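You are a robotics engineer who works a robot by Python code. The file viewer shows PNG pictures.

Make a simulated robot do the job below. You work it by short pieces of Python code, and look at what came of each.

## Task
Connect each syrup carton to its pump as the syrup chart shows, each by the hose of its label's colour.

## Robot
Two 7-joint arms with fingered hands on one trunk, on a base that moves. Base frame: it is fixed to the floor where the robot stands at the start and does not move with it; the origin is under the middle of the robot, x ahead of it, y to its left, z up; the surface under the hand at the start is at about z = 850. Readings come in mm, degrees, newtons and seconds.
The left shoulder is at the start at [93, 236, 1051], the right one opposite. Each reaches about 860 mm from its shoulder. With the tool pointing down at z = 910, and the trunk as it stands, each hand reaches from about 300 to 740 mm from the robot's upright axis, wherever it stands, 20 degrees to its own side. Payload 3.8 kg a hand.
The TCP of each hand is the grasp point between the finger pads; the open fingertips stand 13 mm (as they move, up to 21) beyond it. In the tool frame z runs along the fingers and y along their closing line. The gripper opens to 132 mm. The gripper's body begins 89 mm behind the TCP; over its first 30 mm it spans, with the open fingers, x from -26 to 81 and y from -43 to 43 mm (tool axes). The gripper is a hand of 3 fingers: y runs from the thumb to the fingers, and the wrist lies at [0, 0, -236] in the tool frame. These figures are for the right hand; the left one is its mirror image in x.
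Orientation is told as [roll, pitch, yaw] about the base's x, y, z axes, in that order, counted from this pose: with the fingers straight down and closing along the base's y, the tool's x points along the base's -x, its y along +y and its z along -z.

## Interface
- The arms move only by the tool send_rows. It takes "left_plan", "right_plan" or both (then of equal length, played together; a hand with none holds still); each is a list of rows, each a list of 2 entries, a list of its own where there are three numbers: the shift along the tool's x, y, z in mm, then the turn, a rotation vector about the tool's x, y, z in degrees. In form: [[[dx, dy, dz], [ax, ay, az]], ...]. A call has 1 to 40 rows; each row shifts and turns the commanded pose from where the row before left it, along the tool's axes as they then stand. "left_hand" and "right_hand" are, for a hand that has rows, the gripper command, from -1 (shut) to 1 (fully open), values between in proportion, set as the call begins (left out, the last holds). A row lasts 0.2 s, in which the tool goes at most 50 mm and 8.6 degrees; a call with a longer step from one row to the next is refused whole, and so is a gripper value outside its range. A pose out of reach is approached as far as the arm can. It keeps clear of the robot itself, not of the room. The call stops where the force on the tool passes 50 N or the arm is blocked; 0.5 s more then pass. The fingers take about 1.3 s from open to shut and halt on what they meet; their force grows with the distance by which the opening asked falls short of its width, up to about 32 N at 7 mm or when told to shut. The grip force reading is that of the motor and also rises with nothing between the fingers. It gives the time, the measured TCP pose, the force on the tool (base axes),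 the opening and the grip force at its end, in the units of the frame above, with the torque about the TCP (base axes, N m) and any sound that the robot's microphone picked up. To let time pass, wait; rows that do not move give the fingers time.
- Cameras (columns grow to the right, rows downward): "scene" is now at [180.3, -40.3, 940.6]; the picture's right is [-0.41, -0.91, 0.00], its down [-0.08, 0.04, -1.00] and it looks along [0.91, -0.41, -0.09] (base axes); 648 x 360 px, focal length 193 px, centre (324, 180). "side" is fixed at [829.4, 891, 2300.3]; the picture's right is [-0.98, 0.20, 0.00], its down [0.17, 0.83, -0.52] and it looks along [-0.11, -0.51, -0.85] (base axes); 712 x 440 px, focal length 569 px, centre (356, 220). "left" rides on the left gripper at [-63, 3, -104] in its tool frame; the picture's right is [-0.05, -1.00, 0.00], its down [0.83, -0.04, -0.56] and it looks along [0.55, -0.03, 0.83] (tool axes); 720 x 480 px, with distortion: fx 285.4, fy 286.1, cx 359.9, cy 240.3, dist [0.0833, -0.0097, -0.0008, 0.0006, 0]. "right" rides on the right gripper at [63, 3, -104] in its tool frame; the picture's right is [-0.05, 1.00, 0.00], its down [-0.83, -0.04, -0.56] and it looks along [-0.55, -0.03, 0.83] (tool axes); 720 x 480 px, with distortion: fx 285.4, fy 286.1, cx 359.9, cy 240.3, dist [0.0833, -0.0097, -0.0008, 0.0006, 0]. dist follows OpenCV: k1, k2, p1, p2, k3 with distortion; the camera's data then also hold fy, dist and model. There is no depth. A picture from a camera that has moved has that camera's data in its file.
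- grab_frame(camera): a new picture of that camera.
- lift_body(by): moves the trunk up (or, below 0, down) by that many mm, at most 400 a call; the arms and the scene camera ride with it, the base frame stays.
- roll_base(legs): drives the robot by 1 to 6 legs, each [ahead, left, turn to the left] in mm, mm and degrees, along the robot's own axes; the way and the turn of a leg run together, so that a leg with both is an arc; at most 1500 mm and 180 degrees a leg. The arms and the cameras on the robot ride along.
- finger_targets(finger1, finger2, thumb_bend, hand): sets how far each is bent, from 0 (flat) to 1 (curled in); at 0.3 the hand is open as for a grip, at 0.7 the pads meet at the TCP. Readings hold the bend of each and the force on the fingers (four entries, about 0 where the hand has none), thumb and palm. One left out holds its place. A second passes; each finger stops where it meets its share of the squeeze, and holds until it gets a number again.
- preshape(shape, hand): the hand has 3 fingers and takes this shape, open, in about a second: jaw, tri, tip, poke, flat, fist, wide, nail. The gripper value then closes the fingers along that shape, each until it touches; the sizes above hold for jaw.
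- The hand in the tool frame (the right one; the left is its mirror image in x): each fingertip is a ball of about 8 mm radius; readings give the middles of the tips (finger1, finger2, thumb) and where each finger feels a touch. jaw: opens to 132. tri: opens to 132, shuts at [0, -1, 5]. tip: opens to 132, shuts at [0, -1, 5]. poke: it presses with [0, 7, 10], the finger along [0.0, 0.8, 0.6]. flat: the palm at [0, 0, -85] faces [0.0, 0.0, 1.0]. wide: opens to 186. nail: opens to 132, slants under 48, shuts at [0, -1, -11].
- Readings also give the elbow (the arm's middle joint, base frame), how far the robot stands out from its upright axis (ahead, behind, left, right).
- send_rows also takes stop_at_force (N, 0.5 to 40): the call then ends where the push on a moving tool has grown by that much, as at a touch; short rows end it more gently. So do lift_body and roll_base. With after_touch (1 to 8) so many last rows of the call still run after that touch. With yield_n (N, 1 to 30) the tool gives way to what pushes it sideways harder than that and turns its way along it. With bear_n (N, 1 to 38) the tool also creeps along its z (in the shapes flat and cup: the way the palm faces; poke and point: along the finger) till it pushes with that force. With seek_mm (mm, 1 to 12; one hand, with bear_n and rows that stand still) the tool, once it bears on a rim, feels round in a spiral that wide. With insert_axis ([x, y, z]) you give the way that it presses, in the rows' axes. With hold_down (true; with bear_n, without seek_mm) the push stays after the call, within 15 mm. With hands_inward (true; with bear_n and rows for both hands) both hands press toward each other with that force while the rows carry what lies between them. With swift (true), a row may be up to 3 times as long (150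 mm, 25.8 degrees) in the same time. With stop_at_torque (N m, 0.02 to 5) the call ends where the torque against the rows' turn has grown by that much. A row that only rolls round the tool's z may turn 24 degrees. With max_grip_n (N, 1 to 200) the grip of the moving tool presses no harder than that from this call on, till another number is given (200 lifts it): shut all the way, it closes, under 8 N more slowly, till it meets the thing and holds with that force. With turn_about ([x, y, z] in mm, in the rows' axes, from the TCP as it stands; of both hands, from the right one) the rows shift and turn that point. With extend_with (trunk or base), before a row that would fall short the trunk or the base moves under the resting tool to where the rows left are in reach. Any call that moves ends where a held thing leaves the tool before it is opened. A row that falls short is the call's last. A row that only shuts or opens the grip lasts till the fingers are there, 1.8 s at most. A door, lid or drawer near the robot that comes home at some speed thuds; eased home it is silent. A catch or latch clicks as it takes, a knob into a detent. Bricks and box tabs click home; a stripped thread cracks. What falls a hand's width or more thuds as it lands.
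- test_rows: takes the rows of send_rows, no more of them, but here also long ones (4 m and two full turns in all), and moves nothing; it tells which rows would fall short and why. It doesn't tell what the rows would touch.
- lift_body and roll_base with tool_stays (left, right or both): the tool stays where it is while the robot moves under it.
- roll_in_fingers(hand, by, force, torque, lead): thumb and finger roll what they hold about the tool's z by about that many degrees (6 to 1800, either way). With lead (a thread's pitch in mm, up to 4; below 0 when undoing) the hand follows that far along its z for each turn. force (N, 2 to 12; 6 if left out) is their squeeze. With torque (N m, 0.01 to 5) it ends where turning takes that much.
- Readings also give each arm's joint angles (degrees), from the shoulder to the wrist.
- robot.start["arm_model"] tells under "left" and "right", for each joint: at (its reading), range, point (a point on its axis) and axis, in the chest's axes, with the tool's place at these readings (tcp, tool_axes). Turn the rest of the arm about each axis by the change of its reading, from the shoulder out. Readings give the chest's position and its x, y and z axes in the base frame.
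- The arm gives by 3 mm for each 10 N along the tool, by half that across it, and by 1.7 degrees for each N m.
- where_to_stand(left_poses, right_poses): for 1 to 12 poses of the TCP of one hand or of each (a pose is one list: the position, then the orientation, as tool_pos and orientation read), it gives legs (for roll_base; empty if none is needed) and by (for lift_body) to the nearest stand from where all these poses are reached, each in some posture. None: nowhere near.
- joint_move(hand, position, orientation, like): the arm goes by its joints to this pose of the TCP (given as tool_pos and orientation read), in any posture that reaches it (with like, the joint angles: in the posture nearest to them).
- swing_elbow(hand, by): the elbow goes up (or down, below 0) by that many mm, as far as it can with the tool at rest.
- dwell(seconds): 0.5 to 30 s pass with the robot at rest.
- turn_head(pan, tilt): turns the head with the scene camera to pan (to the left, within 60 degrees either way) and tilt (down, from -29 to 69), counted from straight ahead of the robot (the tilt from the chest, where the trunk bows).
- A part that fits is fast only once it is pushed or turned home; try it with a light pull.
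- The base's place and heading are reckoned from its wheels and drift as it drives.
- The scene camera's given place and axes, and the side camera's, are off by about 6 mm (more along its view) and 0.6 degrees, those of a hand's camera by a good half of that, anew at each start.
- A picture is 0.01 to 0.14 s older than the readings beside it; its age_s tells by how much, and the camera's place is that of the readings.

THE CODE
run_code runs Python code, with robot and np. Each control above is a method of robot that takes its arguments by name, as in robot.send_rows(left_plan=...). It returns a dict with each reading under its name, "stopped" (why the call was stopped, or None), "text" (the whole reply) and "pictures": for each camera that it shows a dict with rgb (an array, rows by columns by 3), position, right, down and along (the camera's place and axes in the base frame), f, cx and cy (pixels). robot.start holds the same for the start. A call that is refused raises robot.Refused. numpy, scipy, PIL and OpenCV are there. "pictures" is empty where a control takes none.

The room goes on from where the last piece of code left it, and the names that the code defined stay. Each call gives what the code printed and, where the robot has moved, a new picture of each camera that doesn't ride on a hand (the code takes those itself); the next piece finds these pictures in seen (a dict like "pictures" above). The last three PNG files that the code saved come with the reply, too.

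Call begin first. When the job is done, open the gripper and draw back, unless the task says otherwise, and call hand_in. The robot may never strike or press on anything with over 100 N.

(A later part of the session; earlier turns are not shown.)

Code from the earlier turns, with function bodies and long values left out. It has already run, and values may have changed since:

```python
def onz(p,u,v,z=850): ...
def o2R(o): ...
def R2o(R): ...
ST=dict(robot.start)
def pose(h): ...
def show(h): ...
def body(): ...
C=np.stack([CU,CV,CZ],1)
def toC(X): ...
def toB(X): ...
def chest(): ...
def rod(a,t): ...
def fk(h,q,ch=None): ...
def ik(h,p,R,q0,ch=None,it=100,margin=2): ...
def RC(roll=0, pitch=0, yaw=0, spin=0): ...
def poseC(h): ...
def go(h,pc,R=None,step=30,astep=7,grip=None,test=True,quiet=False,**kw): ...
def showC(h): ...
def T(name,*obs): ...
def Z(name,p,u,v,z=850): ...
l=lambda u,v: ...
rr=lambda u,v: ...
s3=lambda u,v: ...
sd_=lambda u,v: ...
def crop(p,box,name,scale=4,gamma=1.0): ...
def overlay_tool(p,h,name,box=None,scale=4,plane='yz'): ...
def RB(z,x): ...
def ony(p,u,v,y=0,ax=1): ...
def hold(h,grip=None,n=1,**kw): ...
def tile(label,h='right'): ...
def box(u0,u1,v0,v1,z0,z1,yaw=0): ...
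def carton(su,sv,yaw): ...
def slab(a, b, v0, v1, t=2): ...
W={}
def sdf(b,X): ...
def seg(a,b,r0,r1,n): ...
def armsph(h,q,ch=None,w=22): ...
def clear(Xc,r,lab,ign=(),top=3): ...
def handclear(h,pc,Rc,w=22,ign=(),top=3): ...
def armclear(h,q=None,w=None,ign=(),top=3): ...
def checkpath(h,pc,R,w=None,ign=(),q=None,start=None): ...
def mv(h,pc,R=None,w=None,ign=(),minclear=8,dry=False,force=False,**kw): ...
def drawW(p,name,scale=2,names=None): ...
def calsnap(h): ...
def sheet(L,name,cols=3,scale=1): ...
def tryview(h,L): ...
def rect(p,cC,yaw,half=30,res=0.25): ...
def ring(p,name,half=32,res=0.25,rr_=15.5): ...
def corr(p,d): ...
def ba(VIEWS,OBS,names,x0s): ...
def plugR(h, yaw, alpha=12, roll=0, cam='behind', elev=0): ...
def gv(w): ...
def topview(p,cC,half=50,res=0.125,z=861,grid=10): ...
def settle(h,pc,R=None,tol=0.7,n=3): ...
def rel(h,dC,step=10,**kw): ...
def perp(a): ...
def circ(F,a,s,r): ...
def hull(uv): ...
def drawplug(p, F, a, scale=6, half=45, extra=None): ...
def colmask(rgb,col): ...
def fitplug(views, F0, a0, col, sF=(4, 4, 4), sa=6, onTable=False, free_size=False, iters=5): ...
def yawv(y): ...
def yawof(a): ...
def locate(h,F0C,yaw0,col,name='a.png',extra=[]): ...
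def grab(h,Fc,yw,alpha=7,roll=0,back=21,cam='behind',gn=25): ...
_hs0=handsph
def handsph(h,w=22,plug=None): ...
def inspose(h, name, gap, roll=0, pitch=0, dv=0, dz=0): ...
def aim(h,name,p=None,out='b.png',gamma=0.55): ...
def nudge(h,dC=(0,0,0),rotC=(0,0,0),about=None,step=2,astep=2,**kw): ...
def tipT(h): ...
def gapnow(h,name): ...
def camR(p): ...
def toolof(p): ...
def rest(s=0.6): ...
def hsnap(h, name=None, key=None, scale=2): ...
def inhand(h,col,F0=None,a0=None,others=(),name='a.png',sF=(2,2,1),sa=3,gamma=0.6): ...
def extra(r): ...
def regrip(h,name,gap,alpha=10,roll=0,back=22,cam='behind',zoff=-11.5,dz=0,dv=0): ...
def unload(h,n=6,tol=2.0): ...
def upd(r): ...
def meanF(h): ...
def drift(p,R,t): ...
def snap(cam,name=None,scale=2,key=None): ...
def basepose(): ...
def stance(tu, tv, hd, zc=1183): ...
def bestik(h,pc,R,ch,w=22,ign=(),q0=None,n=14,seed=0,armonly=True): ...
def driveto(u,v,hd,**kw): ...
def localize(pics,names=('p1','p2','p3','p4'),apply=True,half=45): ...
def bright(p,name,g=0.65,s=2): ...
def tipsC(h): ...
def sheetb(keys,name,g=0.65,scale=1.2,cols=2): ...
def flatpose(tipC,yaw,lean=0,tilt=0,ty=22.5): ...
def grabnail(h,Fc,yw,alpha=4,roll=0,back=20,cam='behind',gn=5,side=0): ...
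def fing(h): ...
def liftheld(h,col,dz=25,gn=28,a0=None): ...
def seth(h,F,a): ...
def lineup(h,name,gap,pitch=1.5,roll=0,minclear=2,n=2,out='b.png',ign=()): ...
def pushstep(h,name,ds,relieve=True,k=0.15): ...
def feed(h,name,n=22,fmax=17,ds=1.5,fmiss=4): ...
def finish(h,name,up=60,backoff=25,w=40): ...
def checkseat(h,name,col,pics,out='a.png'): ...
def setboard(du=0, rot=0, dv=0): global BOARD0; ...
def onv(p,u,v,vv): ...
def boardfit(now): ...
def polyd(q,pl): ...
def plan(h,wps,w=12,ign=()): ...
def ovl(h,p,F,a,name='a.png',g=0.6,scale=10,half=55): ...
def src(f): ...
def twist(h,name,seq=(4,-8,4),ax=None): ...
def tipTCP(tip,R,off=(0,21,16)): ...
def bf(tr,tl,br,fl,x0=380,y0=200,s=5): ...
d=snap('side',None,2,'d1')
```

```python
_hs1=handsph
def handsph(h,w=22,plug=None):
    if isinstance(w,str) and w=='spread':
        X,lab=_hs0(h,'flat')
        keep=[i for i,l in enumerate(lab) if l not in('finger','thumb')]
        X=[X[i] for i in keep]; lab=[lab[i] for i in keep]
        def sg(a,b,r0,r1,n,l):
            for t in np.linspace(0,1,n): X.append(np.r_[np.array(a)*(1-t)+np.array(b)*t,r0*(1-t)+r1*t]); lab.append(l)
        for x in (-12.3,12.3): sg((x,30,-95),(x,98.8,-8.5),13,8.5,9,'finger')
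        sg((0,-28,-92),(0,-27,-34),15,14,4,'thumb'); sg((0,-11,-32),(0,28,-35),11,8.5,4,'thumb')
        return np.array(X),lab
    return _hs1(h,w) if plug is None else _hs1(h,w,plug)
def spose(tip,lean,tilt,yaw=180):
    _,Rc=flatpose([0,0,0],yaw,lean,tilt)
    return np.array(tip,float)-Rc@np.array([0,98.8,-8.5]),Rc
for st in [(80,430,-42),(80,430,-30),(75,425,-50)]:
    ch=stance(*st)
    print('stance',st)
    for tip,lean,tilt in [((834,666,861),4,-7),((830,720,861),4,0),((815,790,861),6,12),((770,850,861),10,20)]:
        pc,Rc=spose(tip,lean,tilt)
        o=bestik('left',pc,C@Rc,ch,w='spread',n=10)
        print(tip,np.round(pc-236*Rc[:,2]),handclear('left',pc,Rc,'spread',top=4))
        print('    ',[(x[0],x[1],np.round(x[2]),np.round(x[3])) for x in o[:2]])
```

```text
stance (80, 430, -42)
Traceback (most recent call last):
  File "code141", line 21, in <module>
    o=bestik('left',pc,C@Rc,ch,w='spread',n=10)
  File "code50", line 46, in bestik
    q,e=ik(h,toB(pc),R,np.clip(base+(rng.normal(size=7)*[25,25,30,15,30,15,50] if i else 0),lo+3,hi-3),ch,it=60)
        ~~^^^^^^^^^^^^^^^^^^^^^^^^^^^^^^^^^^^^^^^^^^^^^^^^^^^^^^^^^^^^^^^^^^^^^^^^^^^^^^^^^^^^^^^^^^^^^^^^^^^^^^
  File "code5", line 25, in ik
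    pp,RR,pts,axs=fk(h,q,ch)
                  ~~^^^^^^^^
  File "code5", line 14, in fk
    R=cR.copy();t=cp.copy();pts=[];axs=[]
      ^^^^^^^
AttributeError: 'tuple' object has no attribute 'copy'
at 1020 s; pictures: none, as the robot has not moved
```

```python
print(stance(80,430,-42)); print(chest())
for st in [(80,430,-42),(80,430,-30),(75,425,-50)]:
    ax,ch=stance(*st)
    print('stance',st,ax)
    for tip,lean,tilt in [((834,666,861),4,-7),((830,720,861),4,0),((815,790,861),6,12),((770,850,861),10,20)]:
        pc,Rc=spose(tip,lean,tilt)
        o=bestik('left',pc,C@Rc,ch,w='spread',n=10)
        print(tip,np.round(pc-236*Rc[:,2]),handclear('left',pc,Rc,'spread',top=4))
        print('    ',[(x[0],x[1],np.round(x[2]),np.round(x[3])) for x in o[:2]])
```

```text
(array([128.3, 386.5,   0. ]), (array([ 214.4,  354.9, 1183. ]), array([[ 0.5,  0.8,  0.1],
       [-0.8,  0.5, -0.1],
       [-0.1,  0. ,  1. ]])))
(array([ -44.7,  402.4, 1185.3]), array([[ 1. ,  0.1,  0.1],
       [-0.1,  1. , -0. ],
       [-0.1,  0. ,  1. ]]))
stance (80, 430, -42) [128.3 386.5   0. ]
(834, 666, 861) [ 819.  792. 1074.] [(1.6, 'counter', 'finger'), (6.3, 'lemon', 'cam'), (8.2, 'splash', 'finger'), (11.9, 'wall', 'wrist')]
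     [((16.3, 'wall', 'fore'), 6, array([  79.,   94., -141.,   53.,  -12.,   50.,   68.]), array([ 579.,  715., 1236.])), ((16.1, 'wall', 'fore'), 23, array([  69.,   97., -124.,   54.,  -22.,   52.,   73.]), array([ 571.,  729., 1230.]))]
(830, 720, 861) [ 814.  819. 1088.] [(1.6, 'counter', 'finger'), (12.2, 'splash', 'finger'), (16.9, 'wall', 'wrist'), (21.8, 'lemon', 'finger')]
     [((21.2, 'wall', 'fore'), 5, array([  78.,   96., -142.,   51.,  -18.,   51.,   70.]), array([ 573.,  723., 1239.])), ((21.1, 'wall', 'fore'), 17, array([  71.,   98., -130.,   51.,  -25.,   52.,   73.]), array([ 568.,  733., 1235.]))]
(815, 790, 861) [ 790.  839. 1103.] [(1.2, 'counter', 'finger'), (27.3, 'splash', 'finger'), (35.8, 'lemon', 'finger'), (37.3, 'wall', 'finger')]
     [((45.6, 'wall', 'fore'), 3, array([  85.,  103., -144.,   57.,  -41.,   45.,   82.]), array([ 551.,  748., 1259.])), ((45.6, 'wall', 'fore'), 8, array([  81.,  103., -139.,   57.,  -43.,   45.,   83.]), array([ 549.,  751., 1257.]))]
(770, 850, 861) [ 727.  865. 1105.] [(0.4, 'counter', 'finger'), (72.4, 'splash', 'finger'), (82.4, 'wall', 'finger'), (90.8, 'lemon', 'finger')]
     [((72.0, 'board', 'upper'), 2, array([ 100.,  120., -145.,   71.,  -79.,   44.,  102.]), array([ 483.,  806., 1269.])), ((72.0, 'board', 'upper'), 2, array([ 100.,  120., -145.,   71.,  -79.,   44.,  102.]), array([ 483.,  806., 1269.]))]
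stance (80, 430, -30) [136.3 397.5   0. ]
(834, 666, 861) [ 819.  792. 1074.] [(1.6, 'counter', 'finger'), (6.3, 'lemon', 'cam'), (8.2, 'splash', 'finger'), (11.9, 'wall', 'wrist')]
     [((16.2, 'wall', 'fore'), 46, array([ 67.,  83., -99.,  48., -48.,  59.,  87.]), array([ 546.,  772., 1194.])), ((16.1, 'wall', 'fore'), 16, array([  82.,   80., -131.,   48.,  -25.,   54.,   78.]), array([ 560.,  746., 1217.]))]
(830, 720, 861) [ 814.  819. 1088.] [(1.6, 'counter', 'finger'), (12.2, 'splash', 'finger'), (16.9, 'wall', 'wrist'), (21.8, 'lemon', 'finger')]
     [((21.2, 'wall', 'fore'), 12, array([  84.,   82., -135.,   46.,  -29.,   54.,   79.]), array([ 555.,  754., 1223.])), ((21.2, 'wall', 'fore'), 45, array([  69.,   85., -102.,   47.,  -52.,   60.,   86.]), array([ 540.,  779., 1203.]))]
(815, 790, 861) [ 790.  839. 1103.] [(1.2, 'counter', 'finger'), (27.3, 'splash', 'finger'), (35.8, 'lemon', 'finger'), (37.3, 'wall', 'finger')]
     [((45.6, 'wall', 'fore'), 8, array([  90.,   88., -139.,   55.,  -49.,   49.,   89.]), array([ 536.,  777., 1249.])), ((43.8, 'board', 'upper'), 39, array([  73.,   92., -108.,   55.,  -66.,   56.,   95.]), array([ 521.,  801., 1229.]))]
(770, 850, 861) [ 727.  865. 1105.] [(0.4, 'counter', 'finger'), (72.4, 'splash', 'finger'), (82.4, 'wall', 'finger'), (90.8, 'lemon', 'finger')]
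     [((81.3, 'board', 'upper'), 3, array([ 101.,  102., -144.,   72.,  -77.,   44.,  107.]), array([ 484.,  826., 1275.])), ((72.9, 'board', 'upper'), 30, array([  79.,  104., -117.,   73.,  -82.,   48.,  108.]), array([ 474.,  838., 1263.]))]
stance (75, 425, -50) [116.8 375.2   0. ]
(834, 666, 861) [ 819.  792. 1074.] [(1.6, 'counter', 'finger'), (6.3, 'lemon', 'cam'), (8.2, 'splash', 'finger'), (11.9, 'wall', 'wrist')]
     [((16.1, 'wall', 'fore'), 3, array([  66.,   98., -144.,   49.,    7.,   53.,   56.]), array([ 593.,  672., 1230.])), ((-49.9, 'board', 'upper'), 21, array([  -4.,   64.,   47.,   50., -124.,   94.,   83.]), array([ 527.,  731., 1059.]))]
(830, 720, 861) [ 814.  819. 1088.] [(1.6, 'counter', 'finger'), (12.2, 'splash', 'finger'), (16.9, 'wall', 'wrist'), (21.8, 'lemon', 'finger')]
     [((21.2, 'wall', 'fore'), 3, array([  62.,   99., -144.,   46.,    4.,   53.,   57.]), array([ 589.,  679., 1228.])), ((-56.4, 'board', 'upper'), 25, array([  -9.,   68.,   45.,   46., -123.,   90.,   81.]), array([ 524.,  746., 1082.]))]
(815, 790, 861) [ 790.  839. 1103.] [(1.2, 'counter', 'finger'), (27.3, 'splash', 'finger'), (35.8, 'lemon', 'finger'), (37.3, 'wall', 'finger')]
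     [((45.6, 'wall', 'fore'), 2, array([  67.,  106., -145.,   52.,  -15.,   43.,   65.]), array([ 571.,  699., 1252.])), ((-9.9, 'board', 'upper'), 2, array([ 157.,  143., -145.,   44., -114.,   76.,   82.]), array([ 505.,  755., 1143.]))]
(770, 850, 861) [ 727.  865. 1105.] [(0.4, 'counter', 'finger'), (72.4, 'splash', 'finger'), (82.4, 'wall', 'finger'), (90.8, 'lemon', 'finger')]
     [((64.9, 'board', 'upper'), 2, array([ -64.,  120.,  -37.,   67., -162.,  -27., -133.]), array([ 568.,  683., 1282.])), ((64.9, 'board', 'upper'), 2, array([ -64.,  120.,  -37.,   67., -162.,  -27., -133.]), array([ 568.,  683., 1282.]))]
at 1020 s; pictures: none, as the robot has not moved
```

```python
upd(robot.finger_targets(finger1=0.05,finger2=0.05,thumb_bend=1.0,hand='left'))
ax,ch=stance(64,418,-30)
for tip,lean,tilt in [((834,666,861),4,-8.5),((830,720,861),4,0)]:
    pc,Rc=spose(tip,lean,tilt)
    o=bestik('left',pc,C@Rc,ch,w='spread',n=8); print([(x[0],x[1],np.round(x[2]),np.round(x[3])) for x in o[:2]],handclear('left',pc,Rc,'spread',top=5))
upd(robot.turn_head(pan=30,tilt=0))
driveto(ax[0]-60,ax[1]-10,-30)
r=driveto(ax[0],ax[1],basepose()[2],stop_at_force=10); print(r['stopped'])
showC('left'); showC('right')
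```

```text
[((12.5, 'board', 'upper'), 18, array([  75.,   74., -129.,   32.,  -16.,   62.,   71.]), array([ 552.,  719., 1181.])), ((-9.2, 'board', 'upper'), 31, array([ 57.,  76., -74.,  33., -59.,  69.,  82.]), array([ 536.,  746., 1152.]))] [(1.6, 'counter', 'finger'), (8.2, 'splash', 'finger'), (8.6, 'lemon', 'cam'), (11.7, 'wall', 'wrist'), (72.0, 'shelfB', 'finger')]
[((18.6, 'board', 'upper'), 15, array([  77.,   76., -132.,   32.,  -23.,   61.,   73.]), array([ 548.,  728., 1191.])), ((-1.5, 'board', 'upper'), 30, array([ 57.,  79., -77.,  32., -65.,  69.,  82.]), array([ 532.,  755., 1163.]))] [(1.6, 'counter', 'finger'), (12.2, 'splash', 'finger'), (16.9, 'wall', 'wrist'), (21.8, 'lemon', 'finger'), (115.9, 'shelfB', 'finger')]
legs [[0.0, 0.0, -38.9], [161.1, 89.1, 0.0]]
[ 63.4 371.9 -30.6]
legs [[42.1, 40.6, 0.0]]
[119.6 383.2 -30.5]
None
left C [ 681.5  464.9 1281.3] ori [  0.1 -45.2 -29.5] F [-0.6 -0.3 -0.2] w 61.5 gf 0.1 q [110.1 103.7 -65.1 118.4 -86.8  79.2 -45.1] elbC [ 450.5  806.2 1323.3]
right C [ 165.8 -119.7 1272.8] ori [  0.1 -45.1 -49.8] F [-2.  -0.1  0.1] w 38.2 gf 0.0 q [118.1 124.8 -60.  136.4 100.2 -94.2 -32.5] elbC [-191.4  -59.4 1288.9]
at 1028 s; pictures: scene, side
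```

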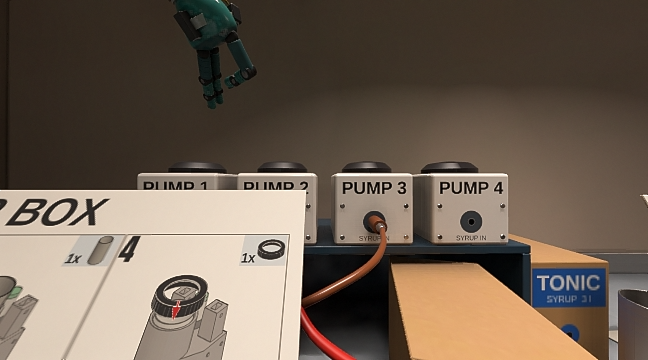

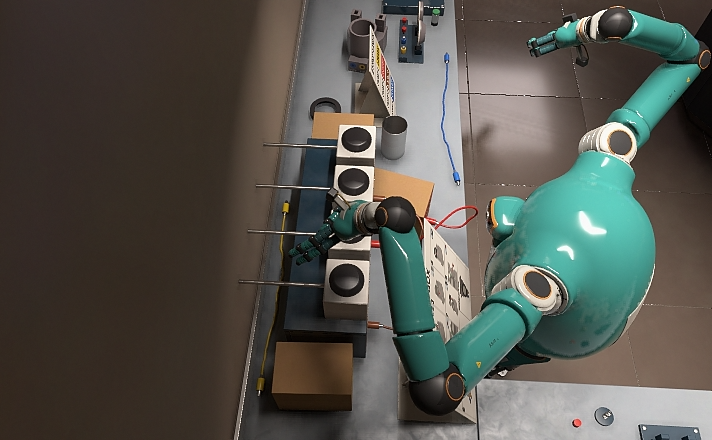

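```python
def RCc(Rc): return C@Rc
def vR(yaw,alpha=0,roll=0):  # left hand, camera behind, heading yaw
    return plugR('left',yaw,alpha,roll)
print(np.round(C.T@vR(0,0),2))
for sgn in (1,-1):
    print('dir',sgn)
    plan('left',[([690,720,1200],RC(0,-15,-30)),([690,800,1120],RC(0,0,sgn*90 if sgn<0 else 70)),([690,820,1100],RC(0,0,sgn*150)),([690,820,1100],vR(0,5))],w='spread')
```

```text
[[ 1.  0.  0.]
 [-0. -1.  0.]
 [ 0.  0. -1.]]
dir 1
[ 690  720 1200] ([(104.3, 'dome1', 'thumb', np.float64(0.59)), (116.3, 'pump1', 'thumb', np.float64(0.65)), (116.7, 'wall', 'finger', np.float64(1.0))], np.float64(0.0), array([102.4, 119.4, -74.4,  91.8, -72. ,  98.5, -91.1]))
[ 690  800 1120] ([(120.1, 'wall', 'cam', np.float64(0.4)), (120.5, 'board', 'upper', np.float64(1.0)), (137.0, 'lemon', 'finger', np.float64(1.0))], np.float64(0.2), array([ 92. , 117.2, -81.8,  80.9, -73.5,  99.1,  -4.8]))
[ 690  820 1100] ([(95.1, 'lemon', 'finger', np.float64(1.0)), (120.5, 'board', 'upper', np.float64(0.05)), (136.9, 'wall', 'palm', np.float64(0.26))], np.float64(0.2), array([ 88.4, 118.4, -83.4,  79.7, -72.2,  95.1,  71.6]))
[ 690  820 1100] ([(93.8, 'lemon', 'finger', np.float64(0.57)), (123.0, 'board', 'upper', np.float64(0.14)), (130.3, 'shelftop', 'finger', np.float64(1.0))], np.float64(0.0), array([ 87.8, 122.2, -83.1,  85.2, -72.6,  89.4, 103.2]))
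dir -1
[ 690  720 1200] ([(104.3, 'dome1', 'thumb', np.float64(0.59)), (116.3, 'pump1', 'thumb', np.float64(0.65)), (116.7, 'wall', 'finger', np.float64(1.0))], np.float64(0.0), array([102.4, 119.4, -74.4,  91.8, -72. ,  98.5, -91.1]))
[ 690  800 1120] ([(75.3, 'wall', 'finger', np.float64(0.87)), (120.0, 'board', 'upper', np.float64(1.0)), (120.6, 'lemon', 'finger', np.float64(1.0))], np.float64(0.3), array([  96.5,  117.2,  -85.5,   81. ,  -74.3,   99.7, -164.5]))
[ 690  820 1100] ([(63.8, 'lemon', 'finger', np.float64(1.0)), (75.1, 'wall', 'finger', np.float64(0.07)), (79.7, 'pump1', 'cam', np.float64(1.0))], np.float64(137.2), array([  49.4,  128.2,  -53.5,  116. ,  -88.8,   73.5, -172. ]))
[ 690  820 1100] ([(9.1, 'lemon', 'finger', np.float64(0.43)), (91.6, 'shelftop', 'finger', np.float64(0.43)), (91.7, 'shelfL', 'finger', np.float64(0.43))], np.float64(143.0), array([ -27.8,  147. ,  -47.4,   67.1, -164. ,  -72.8, -128.2]))
at 1028 s; pictures: none, as the robot has not moved
```

```python
for pc,R in [([690,720,1230],RC(0,-15,-30)),([680,800,1180],RC(0,0,70)),([660,820,1160],RC(0,0,150)),([640,800,1160],vR(0,5))]:
    mv('left',pc,R,w='spread',step=35,astep=8,quiet=True)
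mv('left',[560,690,1215],vR(-15,5),w='spread',step=30)
rest(0.6); pa=hsnap('left','a.png','la')
src(localize)
```

```text
check [(75.6, 'dome1', 'finger', np.float64(0.78)), (78.1, 'pump1', 'finger', np.float64(0.78)), (122.1, 'board', 'finger', np.float64(1.0))] 0.0 
left C [ 560.1  689.5 1215.4] ori [ -0.4   4.7 164.7] F [-0.5 -0.8 -0.7] w 61.5 gf 0.0 q [ 85.1 128.5 -50.7 111.8 -58.9 108.1 119.1] elbC [ 334.7  863.9 1325.5]
TR obs piv obs pics to L10 p names to L9 n ring + NULL p, n g g to L3 to L2 g 'inl' BINARY_SUBSCR 0.8 bool(> to L4 to L2 g 'con' BINARY_SUBSCR 25 bool(> to L5 to L2 14 g 'r' BINARY_SUBSCR bool(< to L7 17 bool(< to L6 to L2 to L8 to L2 obs append + NULL|self p, n g to L2 to L1 toB + NULL (576, 320, 0 piv piv <code object TR at 0x7f9b05e2c190, file "code51", line 17> closure TR TR obs <code object f at 0x5581679355c0, file "code51", line 18> closure f least_squares + NULL f np zeros + NULL|self 3 'soft_l1' ('loss', s np sqrt + NULL|self np diag + NULL|self np linalg inv + NULL|self s jac T s jac @ sd print + NULL 'localize' obs p n g to L13 p, n g, p 'cam' BINARY_SUBSCR n round + NULL g 'r' BINARY_SUBSCR 1 to L12 g n p 'corr' np round + NULL|self s x 2 tolist + NULL|self 'sd' np round + NULL|self sd 2 tolist + NULL|self 'res' np round + NULL|self s fun None -3 BINARY_SLICE 1 apply to L21 TR s x R, t R DR 'R' BINARY_SUBSCR @ DR 'R' R DR 't' BINARY_SUBSCR @ t + DR 't' upd + NULL RAW items + NULL|self k v to L19 k, v k ('stopped', 'heard' to L18 to L16 k, v to L16 v k print + NULL 'base' np array + NULL|self basepose + NULL None g n p v k Rot from_euler + NULL|self 'z' x 2 BINARY_SUBSCR True ('degrees', as_matrix + NULL|self R, R piv R piv @ - toB + NULL x 0 BINARY_SUBSCR x 1 BINARY_SUBSCR 0 + RETURN_VALUE TR x R, t r obs to L2 p, n g drift + NULL p, R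 t q toB + NULL SOCK n BINARY_SUBSCR 0 BINARY_SUBSCR X np linalg norm + NULL|self X, q 'position' BINARY_SUBSCR - q 'f' BINARY_SUBSCR / k r append + NULL|self proj + NULL q, X 0 BINARY_SUBSCR g 'uv' BINARY_SUBSCR - k * 0.8 / to L1 np concatenate + NULL|self r, x (15, 15, 1.0 / + RETURN_VALUE
at 1040 s; pictures: scene, side, a.png
```

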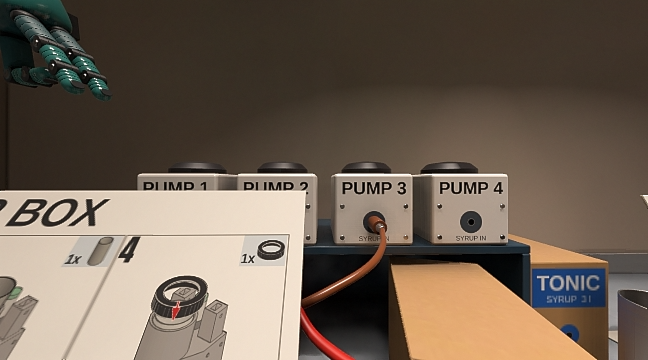

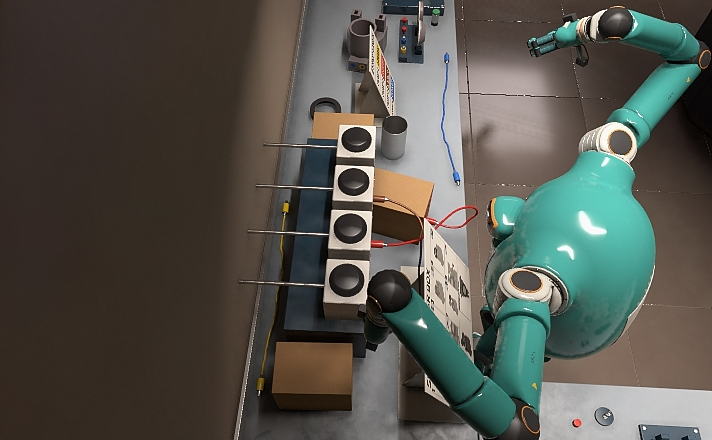

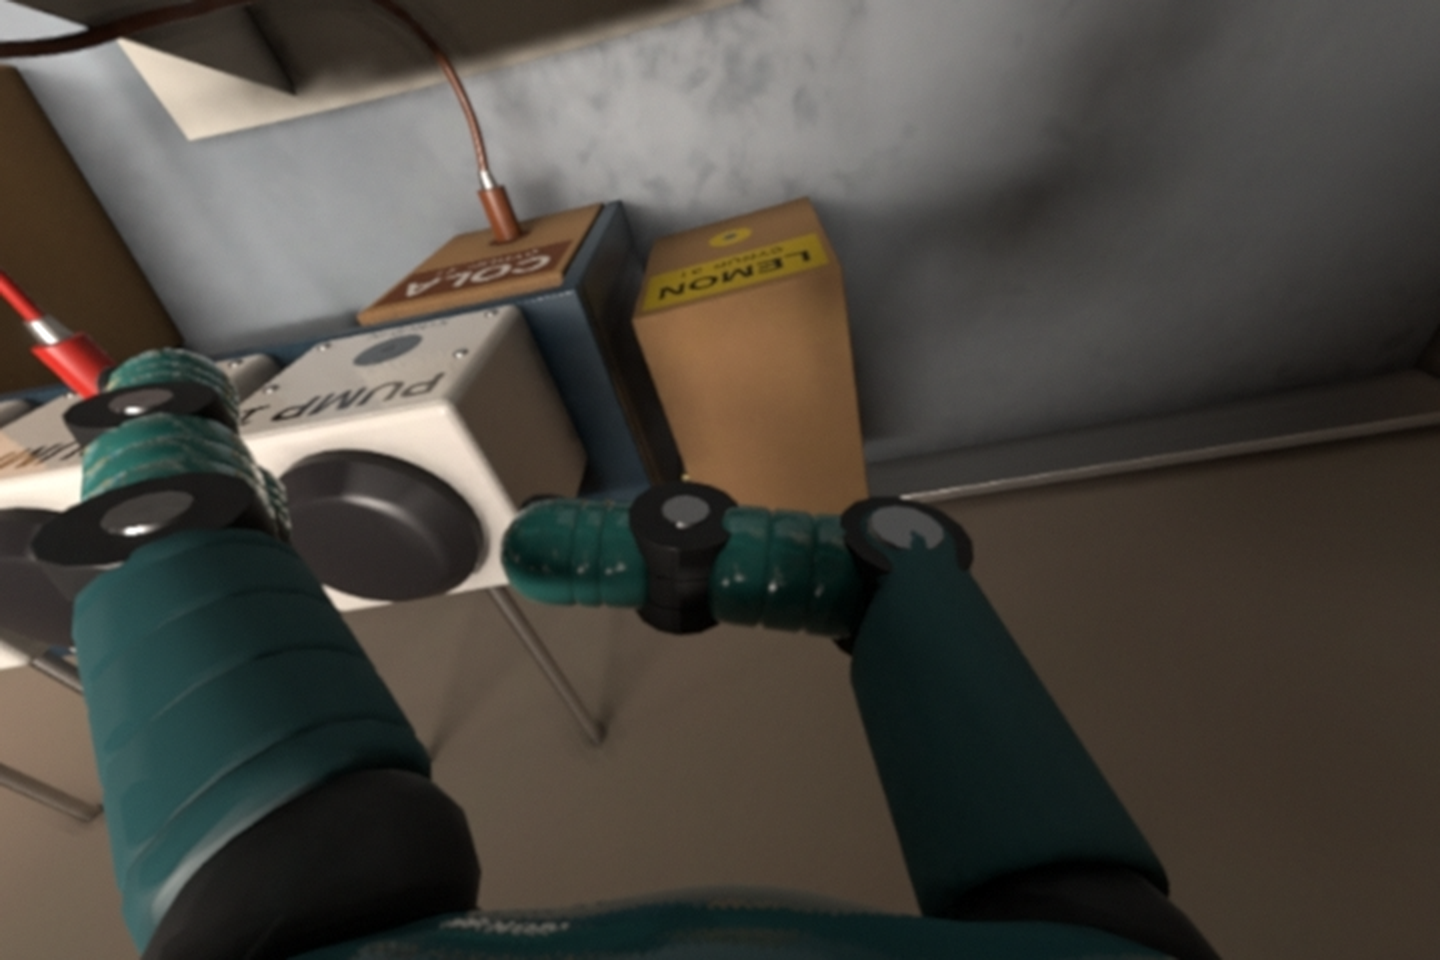

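```python
ps=snap('scene',None,2,'s1')
localize([pa,ps],names=('p1','p3','p4'))
pa=hsnap('left',None,'la')
print(drawW(pa,'a.png') is None)
for n in ('p1','lemon'):
    g=ring(pa,n); print(n,g['X'],g['r'],g['inl'],g['con'])
```

```text
localize [('left', 'p1', np.float64(14.9)), ('scene', 'p3', np.float64(15.3)), ('scene', 'p4', np.float64(15.2))] corr [-2.9, -0.89, -0.49] sd [0.99, 1.36, 0.3] res [ 1.8 -0.6  1.5 -0.7  0.2 -1.1]
base [117.4 386.2 -30.9]
True
p1 [ 575.7  524.  1065.1] 15.192342932203973 0.9305555555555556 55.56664812991753
lemon [604.1 683.1 906.3] 15.468550800327659 0.4027777777777778 22.024100987822475
at 1040 s; pictures: a.png
```

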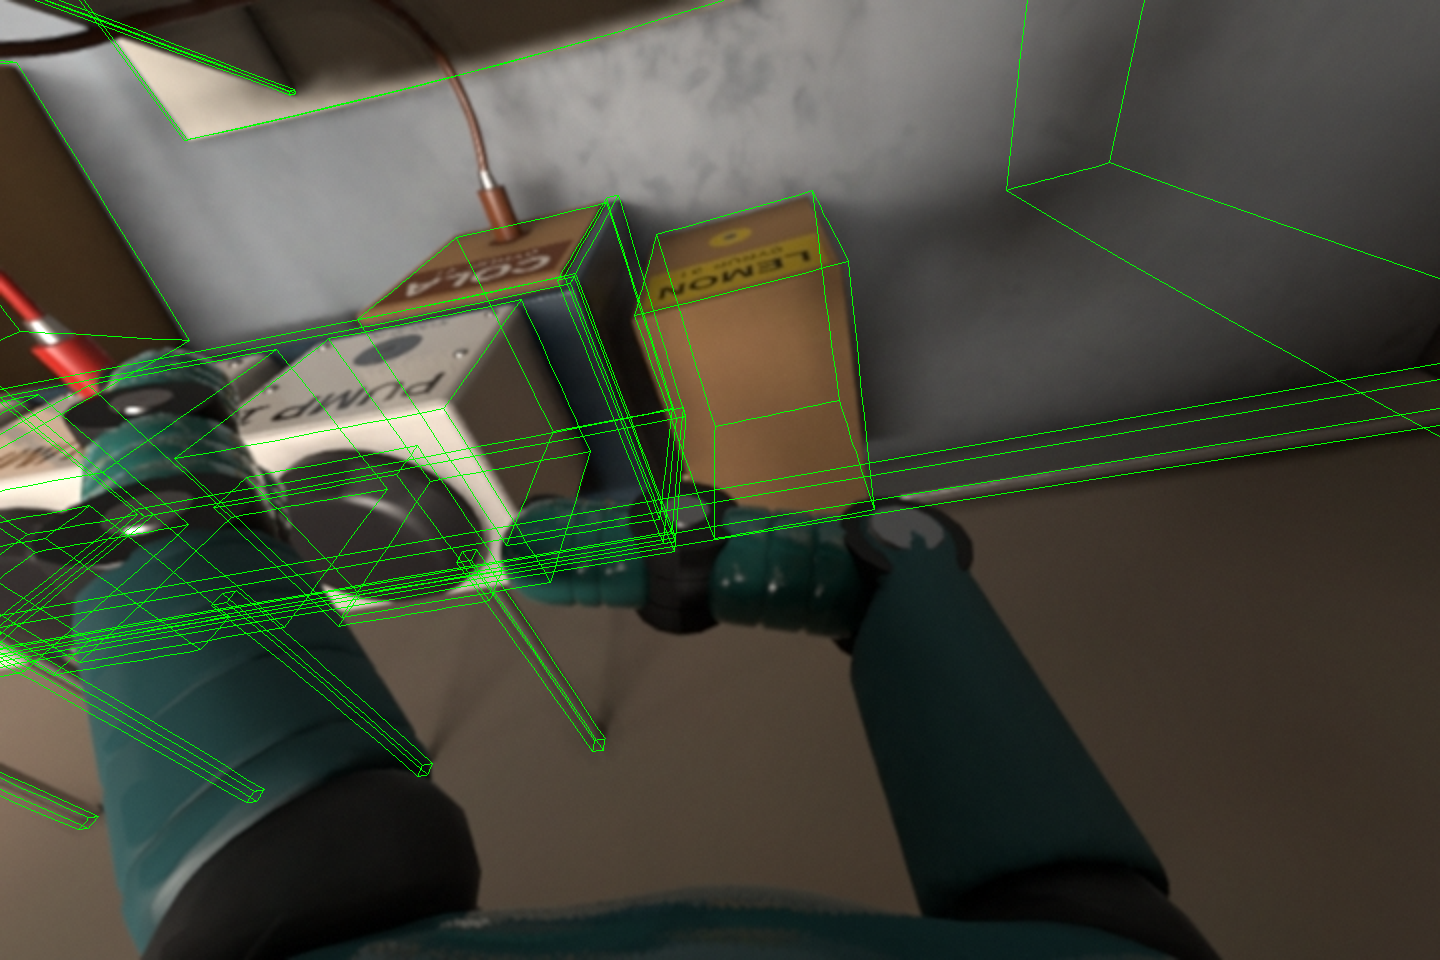

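```python
bu,bv,bh=basepose()
r=driveto(bu+16,bv+8,bh,stop_at_force=8); print(r['stopped'])
rest(0.5); pa=hsnap('left',None,'la'); ps=snap('scene',None,2,'s1')
localize([pa,ps],names=('p1','p3','p4'))
pc,Rc=spose((805,800,1060),6,0); mv('left',pc,C@Rc,w='spread',step=30)
upd(robot.swing_elbow(hand='left',by=40)); showC('left')
pc,Rc=spose((815,745,960),5,-3); mv('left',pc,C@Rc,w='spread',step=15,stop_at_force=4)
rest(0.6); p=hsnap('left',None,'l1'); bright(p,'a.png')
print(armclear('left',w='spread'))
```

```text
legs [[9.6, 15.1, 0.0]]
[129.2 393.2 -30.8]
None
localize [('left', 'p1', np.float64(15.1)), ('scene', 'p4', np.float64(15.6))] corr [-1.01, 1.96, -0.18] sd [0.71, 0.75, 0.16] res [ 0.3 -0.2  0.3 -1.8]
base [128.5 396.6 -31. ]
  check [(47.4, 'wall', 'finger', np.float64(1.0)), (64.6, 'lemon', 'finger', np.float64(0.96)), (72.9, 'dome1', 'finger', np.float64(0.09))] 0.3 
left C [ 805.7  897.  1058.9] ori [  0.4   6.6 180. ] F [-0.2 -0.6  1.1] w 61.5 gf 0.1 q [ 69.6 100.5 -72.2  41.1 -71.1  87.2  79.6] elbC [ 490.5  815.8 1265.8]
left C [ 807.2  895.9 1058.4] ori [  0.6   6.7 179.9] F [ 0.4  0.2 -0.7] w 61.5 gf 0.0 q [ 117.5   96.5 -146.7   39.8  -44.5   77.6   73.3] elbC [ 497.5  792.5 1307.7]
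  check [(10.7, 'lemon', 'finger', np.float64(0.88)), (35.5, 'wall', 'wrist', np.float64(1.0)), (57.2, 'splash', 'finger', np.float64(1.0))] 0.1 
left C [811.3 848.  942.1] ori [   2.7    5.2 -179.8] F [-0.2 -0.1 -0.3] w 61.5 gf 0.0 q [  89.    96.3 -121.9   52.2  -45.6   64.5   81.4] elbC [ 508.9  798.8 1265. ]
[(7.1, 'lemon', 'finger'), (40.9, 'wall', 'wrist'), (56.7, 'splash', 'finger')]
at 1054 s; pictures: scene, side, a.png
```

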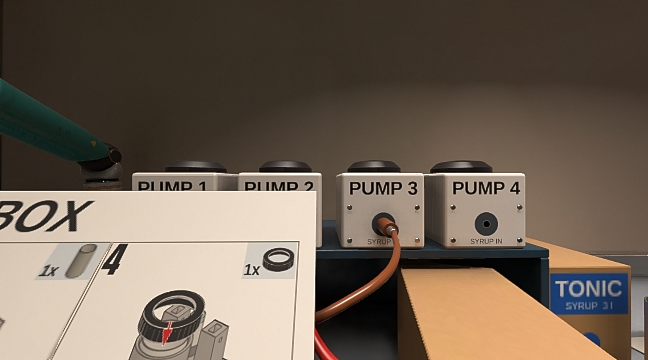

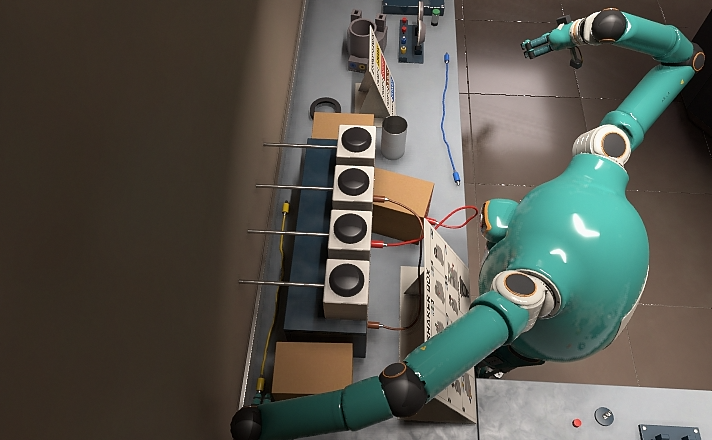

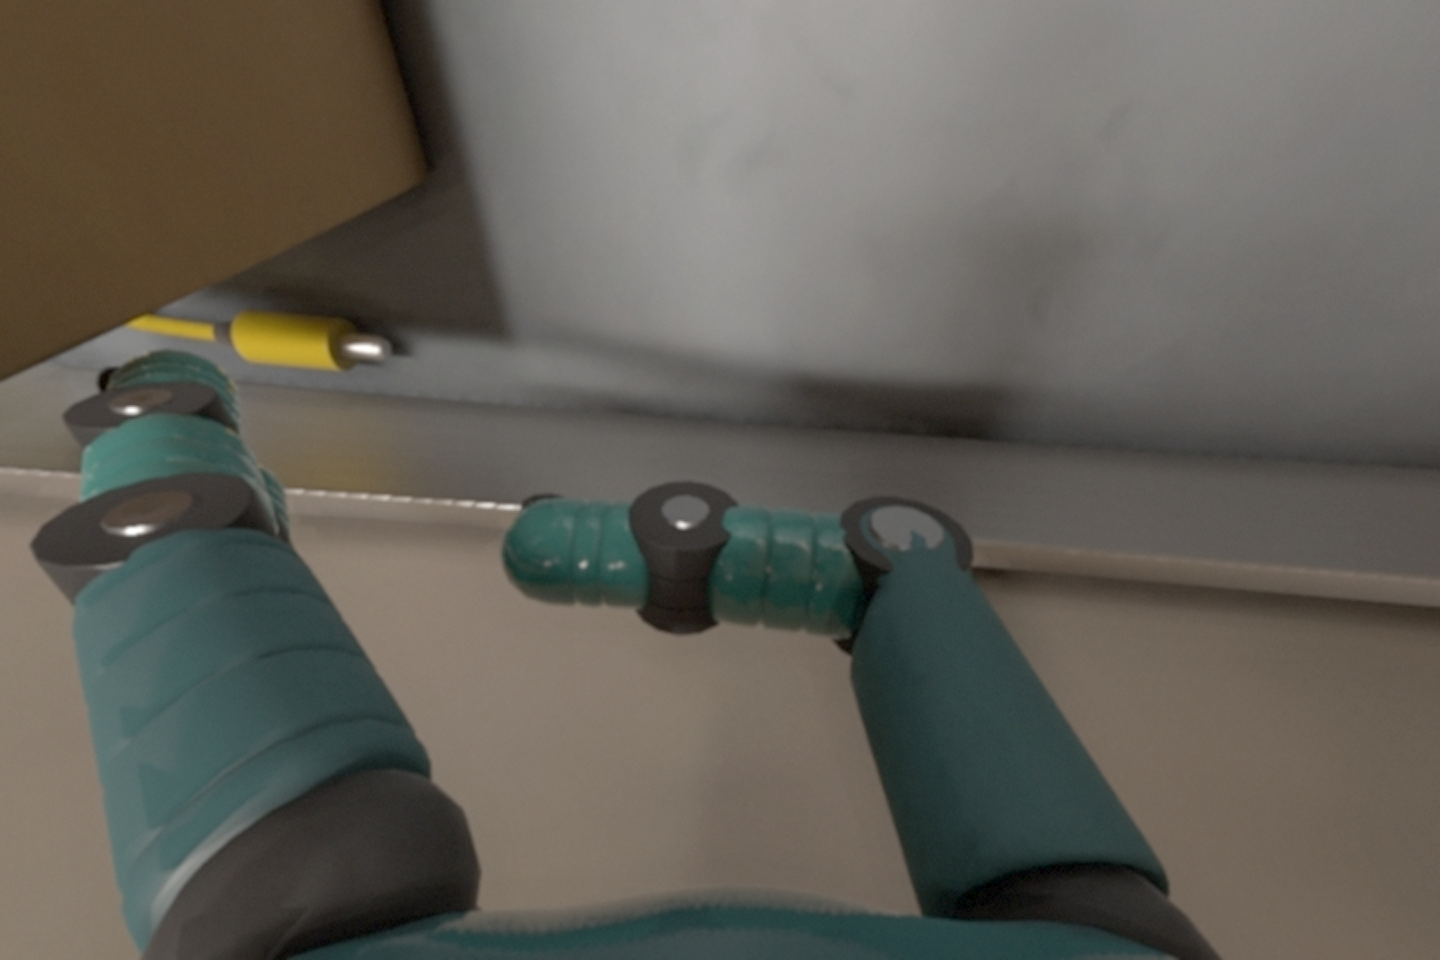

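```python
g=lambda x,y,z:np.round(toC(np.array(onz(p,x/2,y/2,z)).ravel()),1)
print('corner',g(428,178,850),'left face',g(383,2,850))
print('splash foot',g(440,401,850),g(1000,438,850),g(1400,467,850),'top',g(300,492,906),g(1200,558,906))
print('plug rear',g(238,335,858.5),'front',g(345,346,858.5),'tip',g(388,350,858.5),'hose',g(140,322,853))
Fc,yw=locate('left',g(345,346,858.5),90,'yellow')
print(W['wall'],W['splash'])
```

```text
corner [785.8 749.3 850. ] left face [746.8 749.9 850. ]
splash foot [865.5 731.3 850. ] [863.8 952.9 850. ] [ 865.9 1094.1  850. ] top [867.4 711.5 906. ] [867.1 995.5 906. ]
plug rear [839.7 674.  858.5] front [840.2 709.  858.5] tip [840.3 723.6 858.5] hose [841.1 637.8 853. ]
fit n [34] rms 0.46 sd [0.3 0.4 0.2 0.8 0.2] L,r 30.0 8.37
plug front [839.1 708.4 858.7] yaw 88.3
(array([ 936.5, -350. , 1250. ]), array([[1., 0., 0.],
       [0., 1., 0.],
       [0., 0., 1.]]), array([  63.5, 1650. , 1250. ])) (array([ 871.5, -375. ,  878. ]), array([[1., 0., 0.],
       [0., 1., 0.],
       [0., 0., 1.]]), array([   8.5, 1625. ,   28. ]))
at 1054 s; pictures: scene, side, a.png
```

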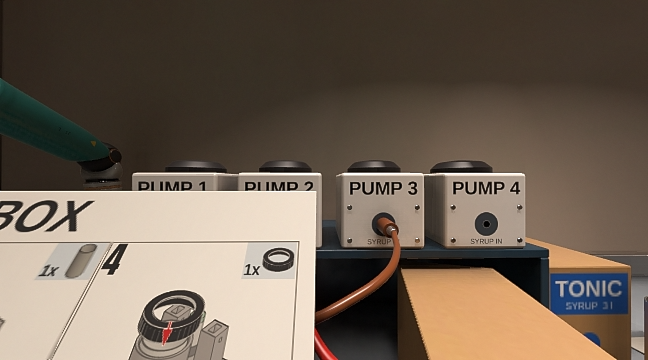

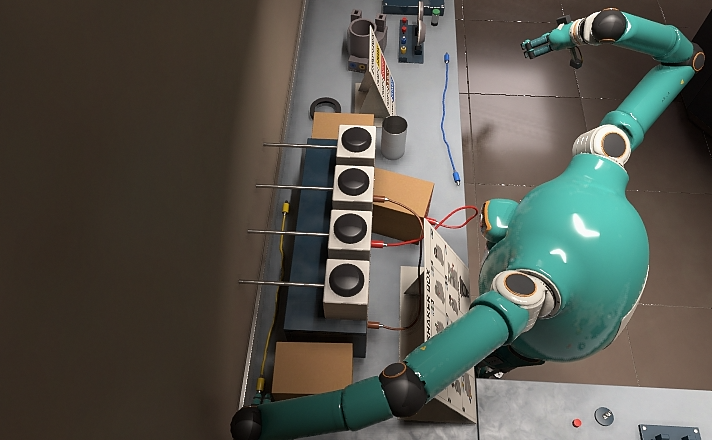

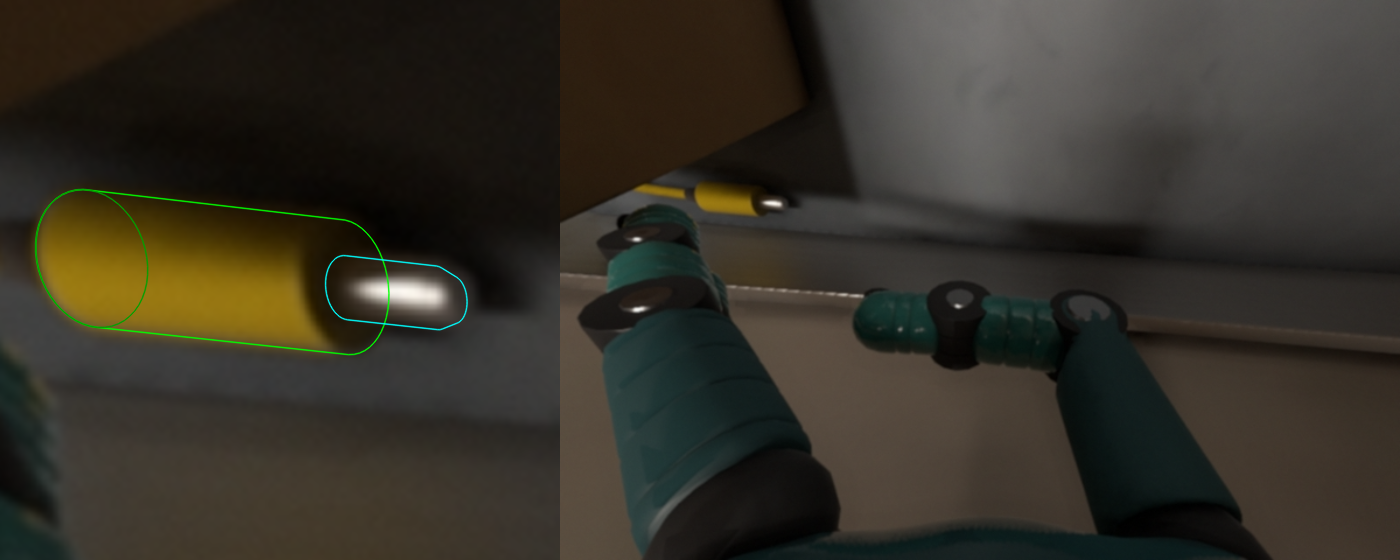

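```python
c,Rw,hf=W['lemon']; W['lemon']=(np.array([696,689.5,927.5]),Rw,hf)
c,Rw,hf=W['splash']; W['splash']=(c+[2,0,0],Rw,hf)
c,Rw,hf=W['wall']; W['wall']=(c+[1,0,0],Rw,hf)
pc,Rc=spose((832,740,915),5,-6); mv('left',pc,C@Rc,w='spread',step=8,stop_at_force=3,minclear=5)
pc,Rc=spose((837,690,892),5,-8.5); mv('left',pc,C@Rc,w='spread',step=6,stop_at_force=3,minclear=5)
rest(0.6); print(tipsC('left'),armclear('left',w='spread')); p=hsnap('left',None,'l1'); bright(p,'a.png')
Fc,yw=locate('left',Fc,yw,'yellow',name='b.png')
```

```text
check [(10.8, 'lemon', 'finger', np.float64(0.33)), (14.6, 'splash', 'finger', np.float64(1.0)), (19.0, 'wall', 'wrist', np.float64(1.0))] 0.2 
left C [834.3 837.8 896.9] ori [   6.     4.6 -179.9] F [ 0.2 -1.   0.7] w 61.5 gf 0.0 q [  74.1   85.  -117.1   34.7  -30.6   66.9   71.7] elbC [ 542.2  770.9 1212.9]
  check [(7.2, 'splash', 'finger', np.float64(1.0)), (13.3, 'wall', 'wrist', np.float64(1.0)), (23.3, 'lemon', 'finger', np.float64(1.0))] 0.1 
left C [837.8 785.1 870.1] ori [  8.4   5.  179.9] F [ 0.6  0.  -0.7] w 61.5 gf 0.1 q [  75.3   84.2 -116.6   43.2  -31.5   60.4   76.8] elbC [ 545.6  763.7 1215.4]
[[822.9 688.7 892.4]
 [847.3 688.5 895.1]
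 [835.3 763.3 909.3]] [(8.9, 'splash', 'finger'), (14.7, 'wall', 'wrist'), (21.4, 'lemon', 'finger')]
fit n [37] rms 0.52 sd [0.2 0.2 0.1 0.5 0.2] L,r 30.0 8.42
plug front [840.8 706.4 858.7] yaw 89.9
at 1061 s; pictures: scene, side, a.png, b.png
```

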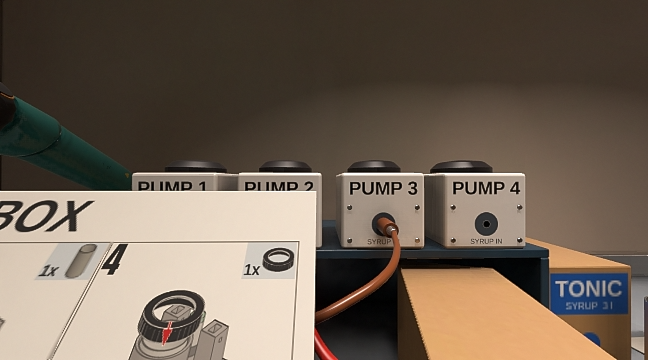

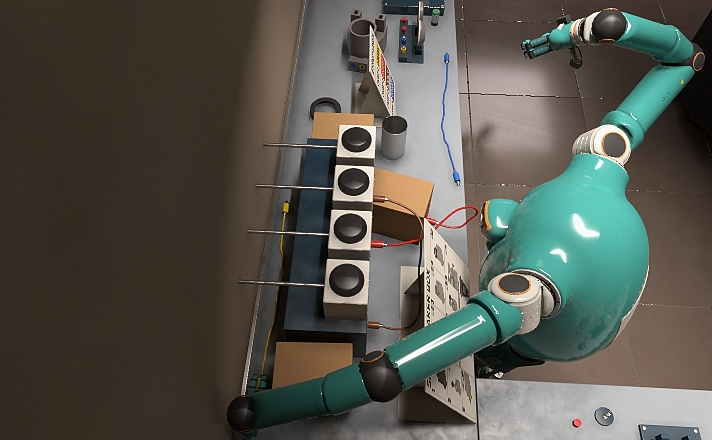

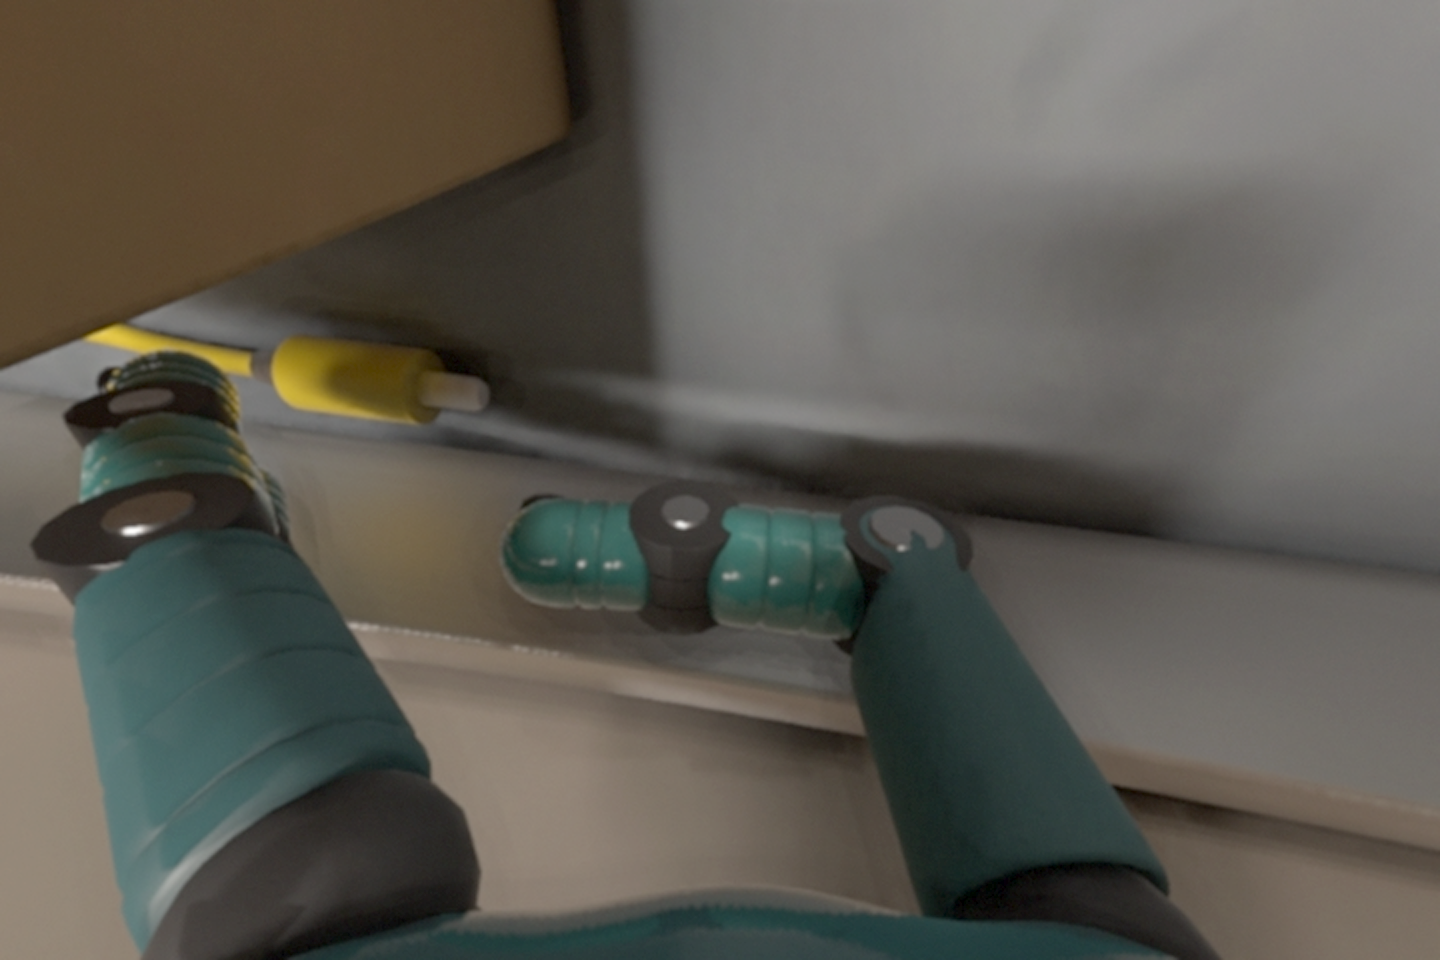

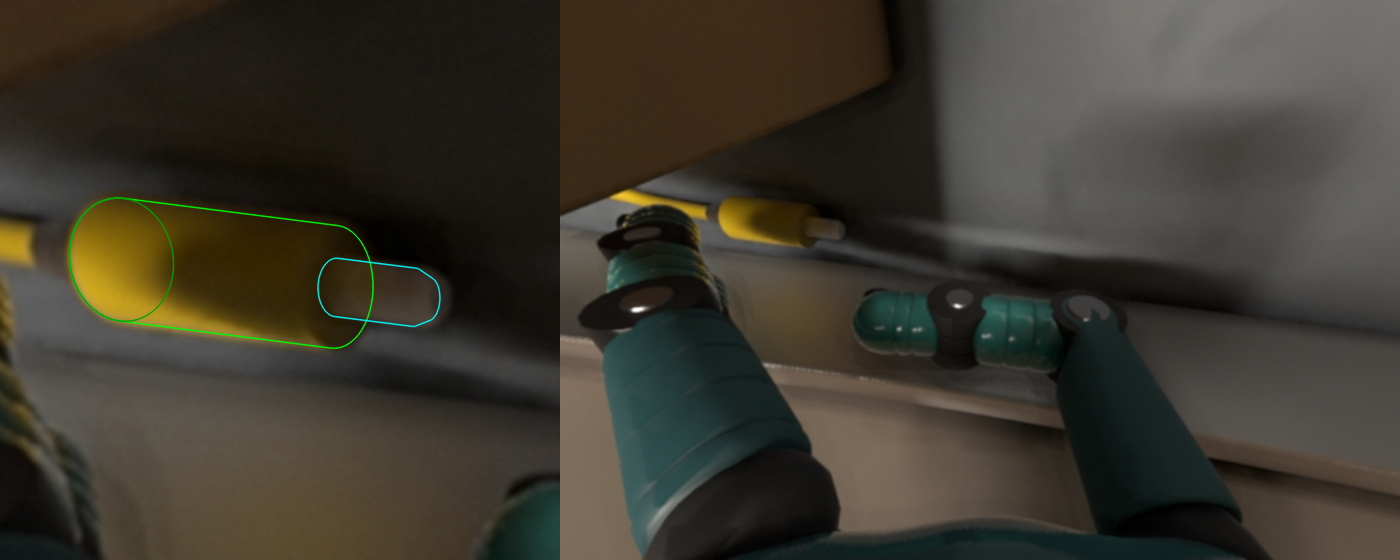

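```python
print('corner',g(568,135,850),'splash foot',g(500,453,850),g(1200,543,850),'top',g(550,655,906))
t=tipsC('left')[:2].mean(0)
nudge('left',(840-t[0],666.5-t[1],880-t[2]),step=4,stop_at_force=2.5,quiet=True); rest(0.5)
t=tipsC('left')[:2].mean(0); print(t,armclear('left',w='spread',top=4),meanF('left'))
r=nudge('left',(840-t[0],666.5-t[1],861.5-t[2]),step=2.5,stop_at_force=2.5,quiet=True); print(r['stopped']); rest(0.5)
print(tipsC('left'),armclear('left',w='spread',top=5),meanF('left')); fing('left')
p=hsnap('left',None,'l1'); bright(p,'a.png',g=0.55)
d=snap('side',None,2,'d1'); crop(d,(220,340,320,440),'b.png',scale=8,gamma=0.7)
```

```text
corner [786.4 747.7 850. ] splash foot [864.6 716.9 850. ] [865.4 898.5 850. ] top [871.2 752.7 906. ]
[840.9 666.  879.5] [(4.6, 'splash', 'finger'), (8.3, 'lemon', 'cam'), (9.8, 'wall', 'wrist'), (18.6, 'counter', 'finger')] [ 0.2 -0.2  0.1]
None
[[827.4 666.9 858.4]
 [851.7 666.6 861.1]
 [839.7 741.4 875.3]] [(-0.1, 'counter', 'finger'), (4.7, 'splash', 'finger'), (9.0, 'lemon', 'cam'), (10.5, 'wall', 'wrist'), (21.8, 'board', 'upper')] [ 0.2 -0.2  0. ]
  tips [[-12.6, 99.0, -9.0], [11.9, 99.3, -9.5], [1.0, 27.5, -35.5]] ff [0.0, 0.1, 0.1, 0.0, 0.1, 0.1] touch None w 61.5 gf 0.1 M [-0.05, 0.02, 0.0]
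at 1067 s; pictures: scene, side, a.png, b.png
```

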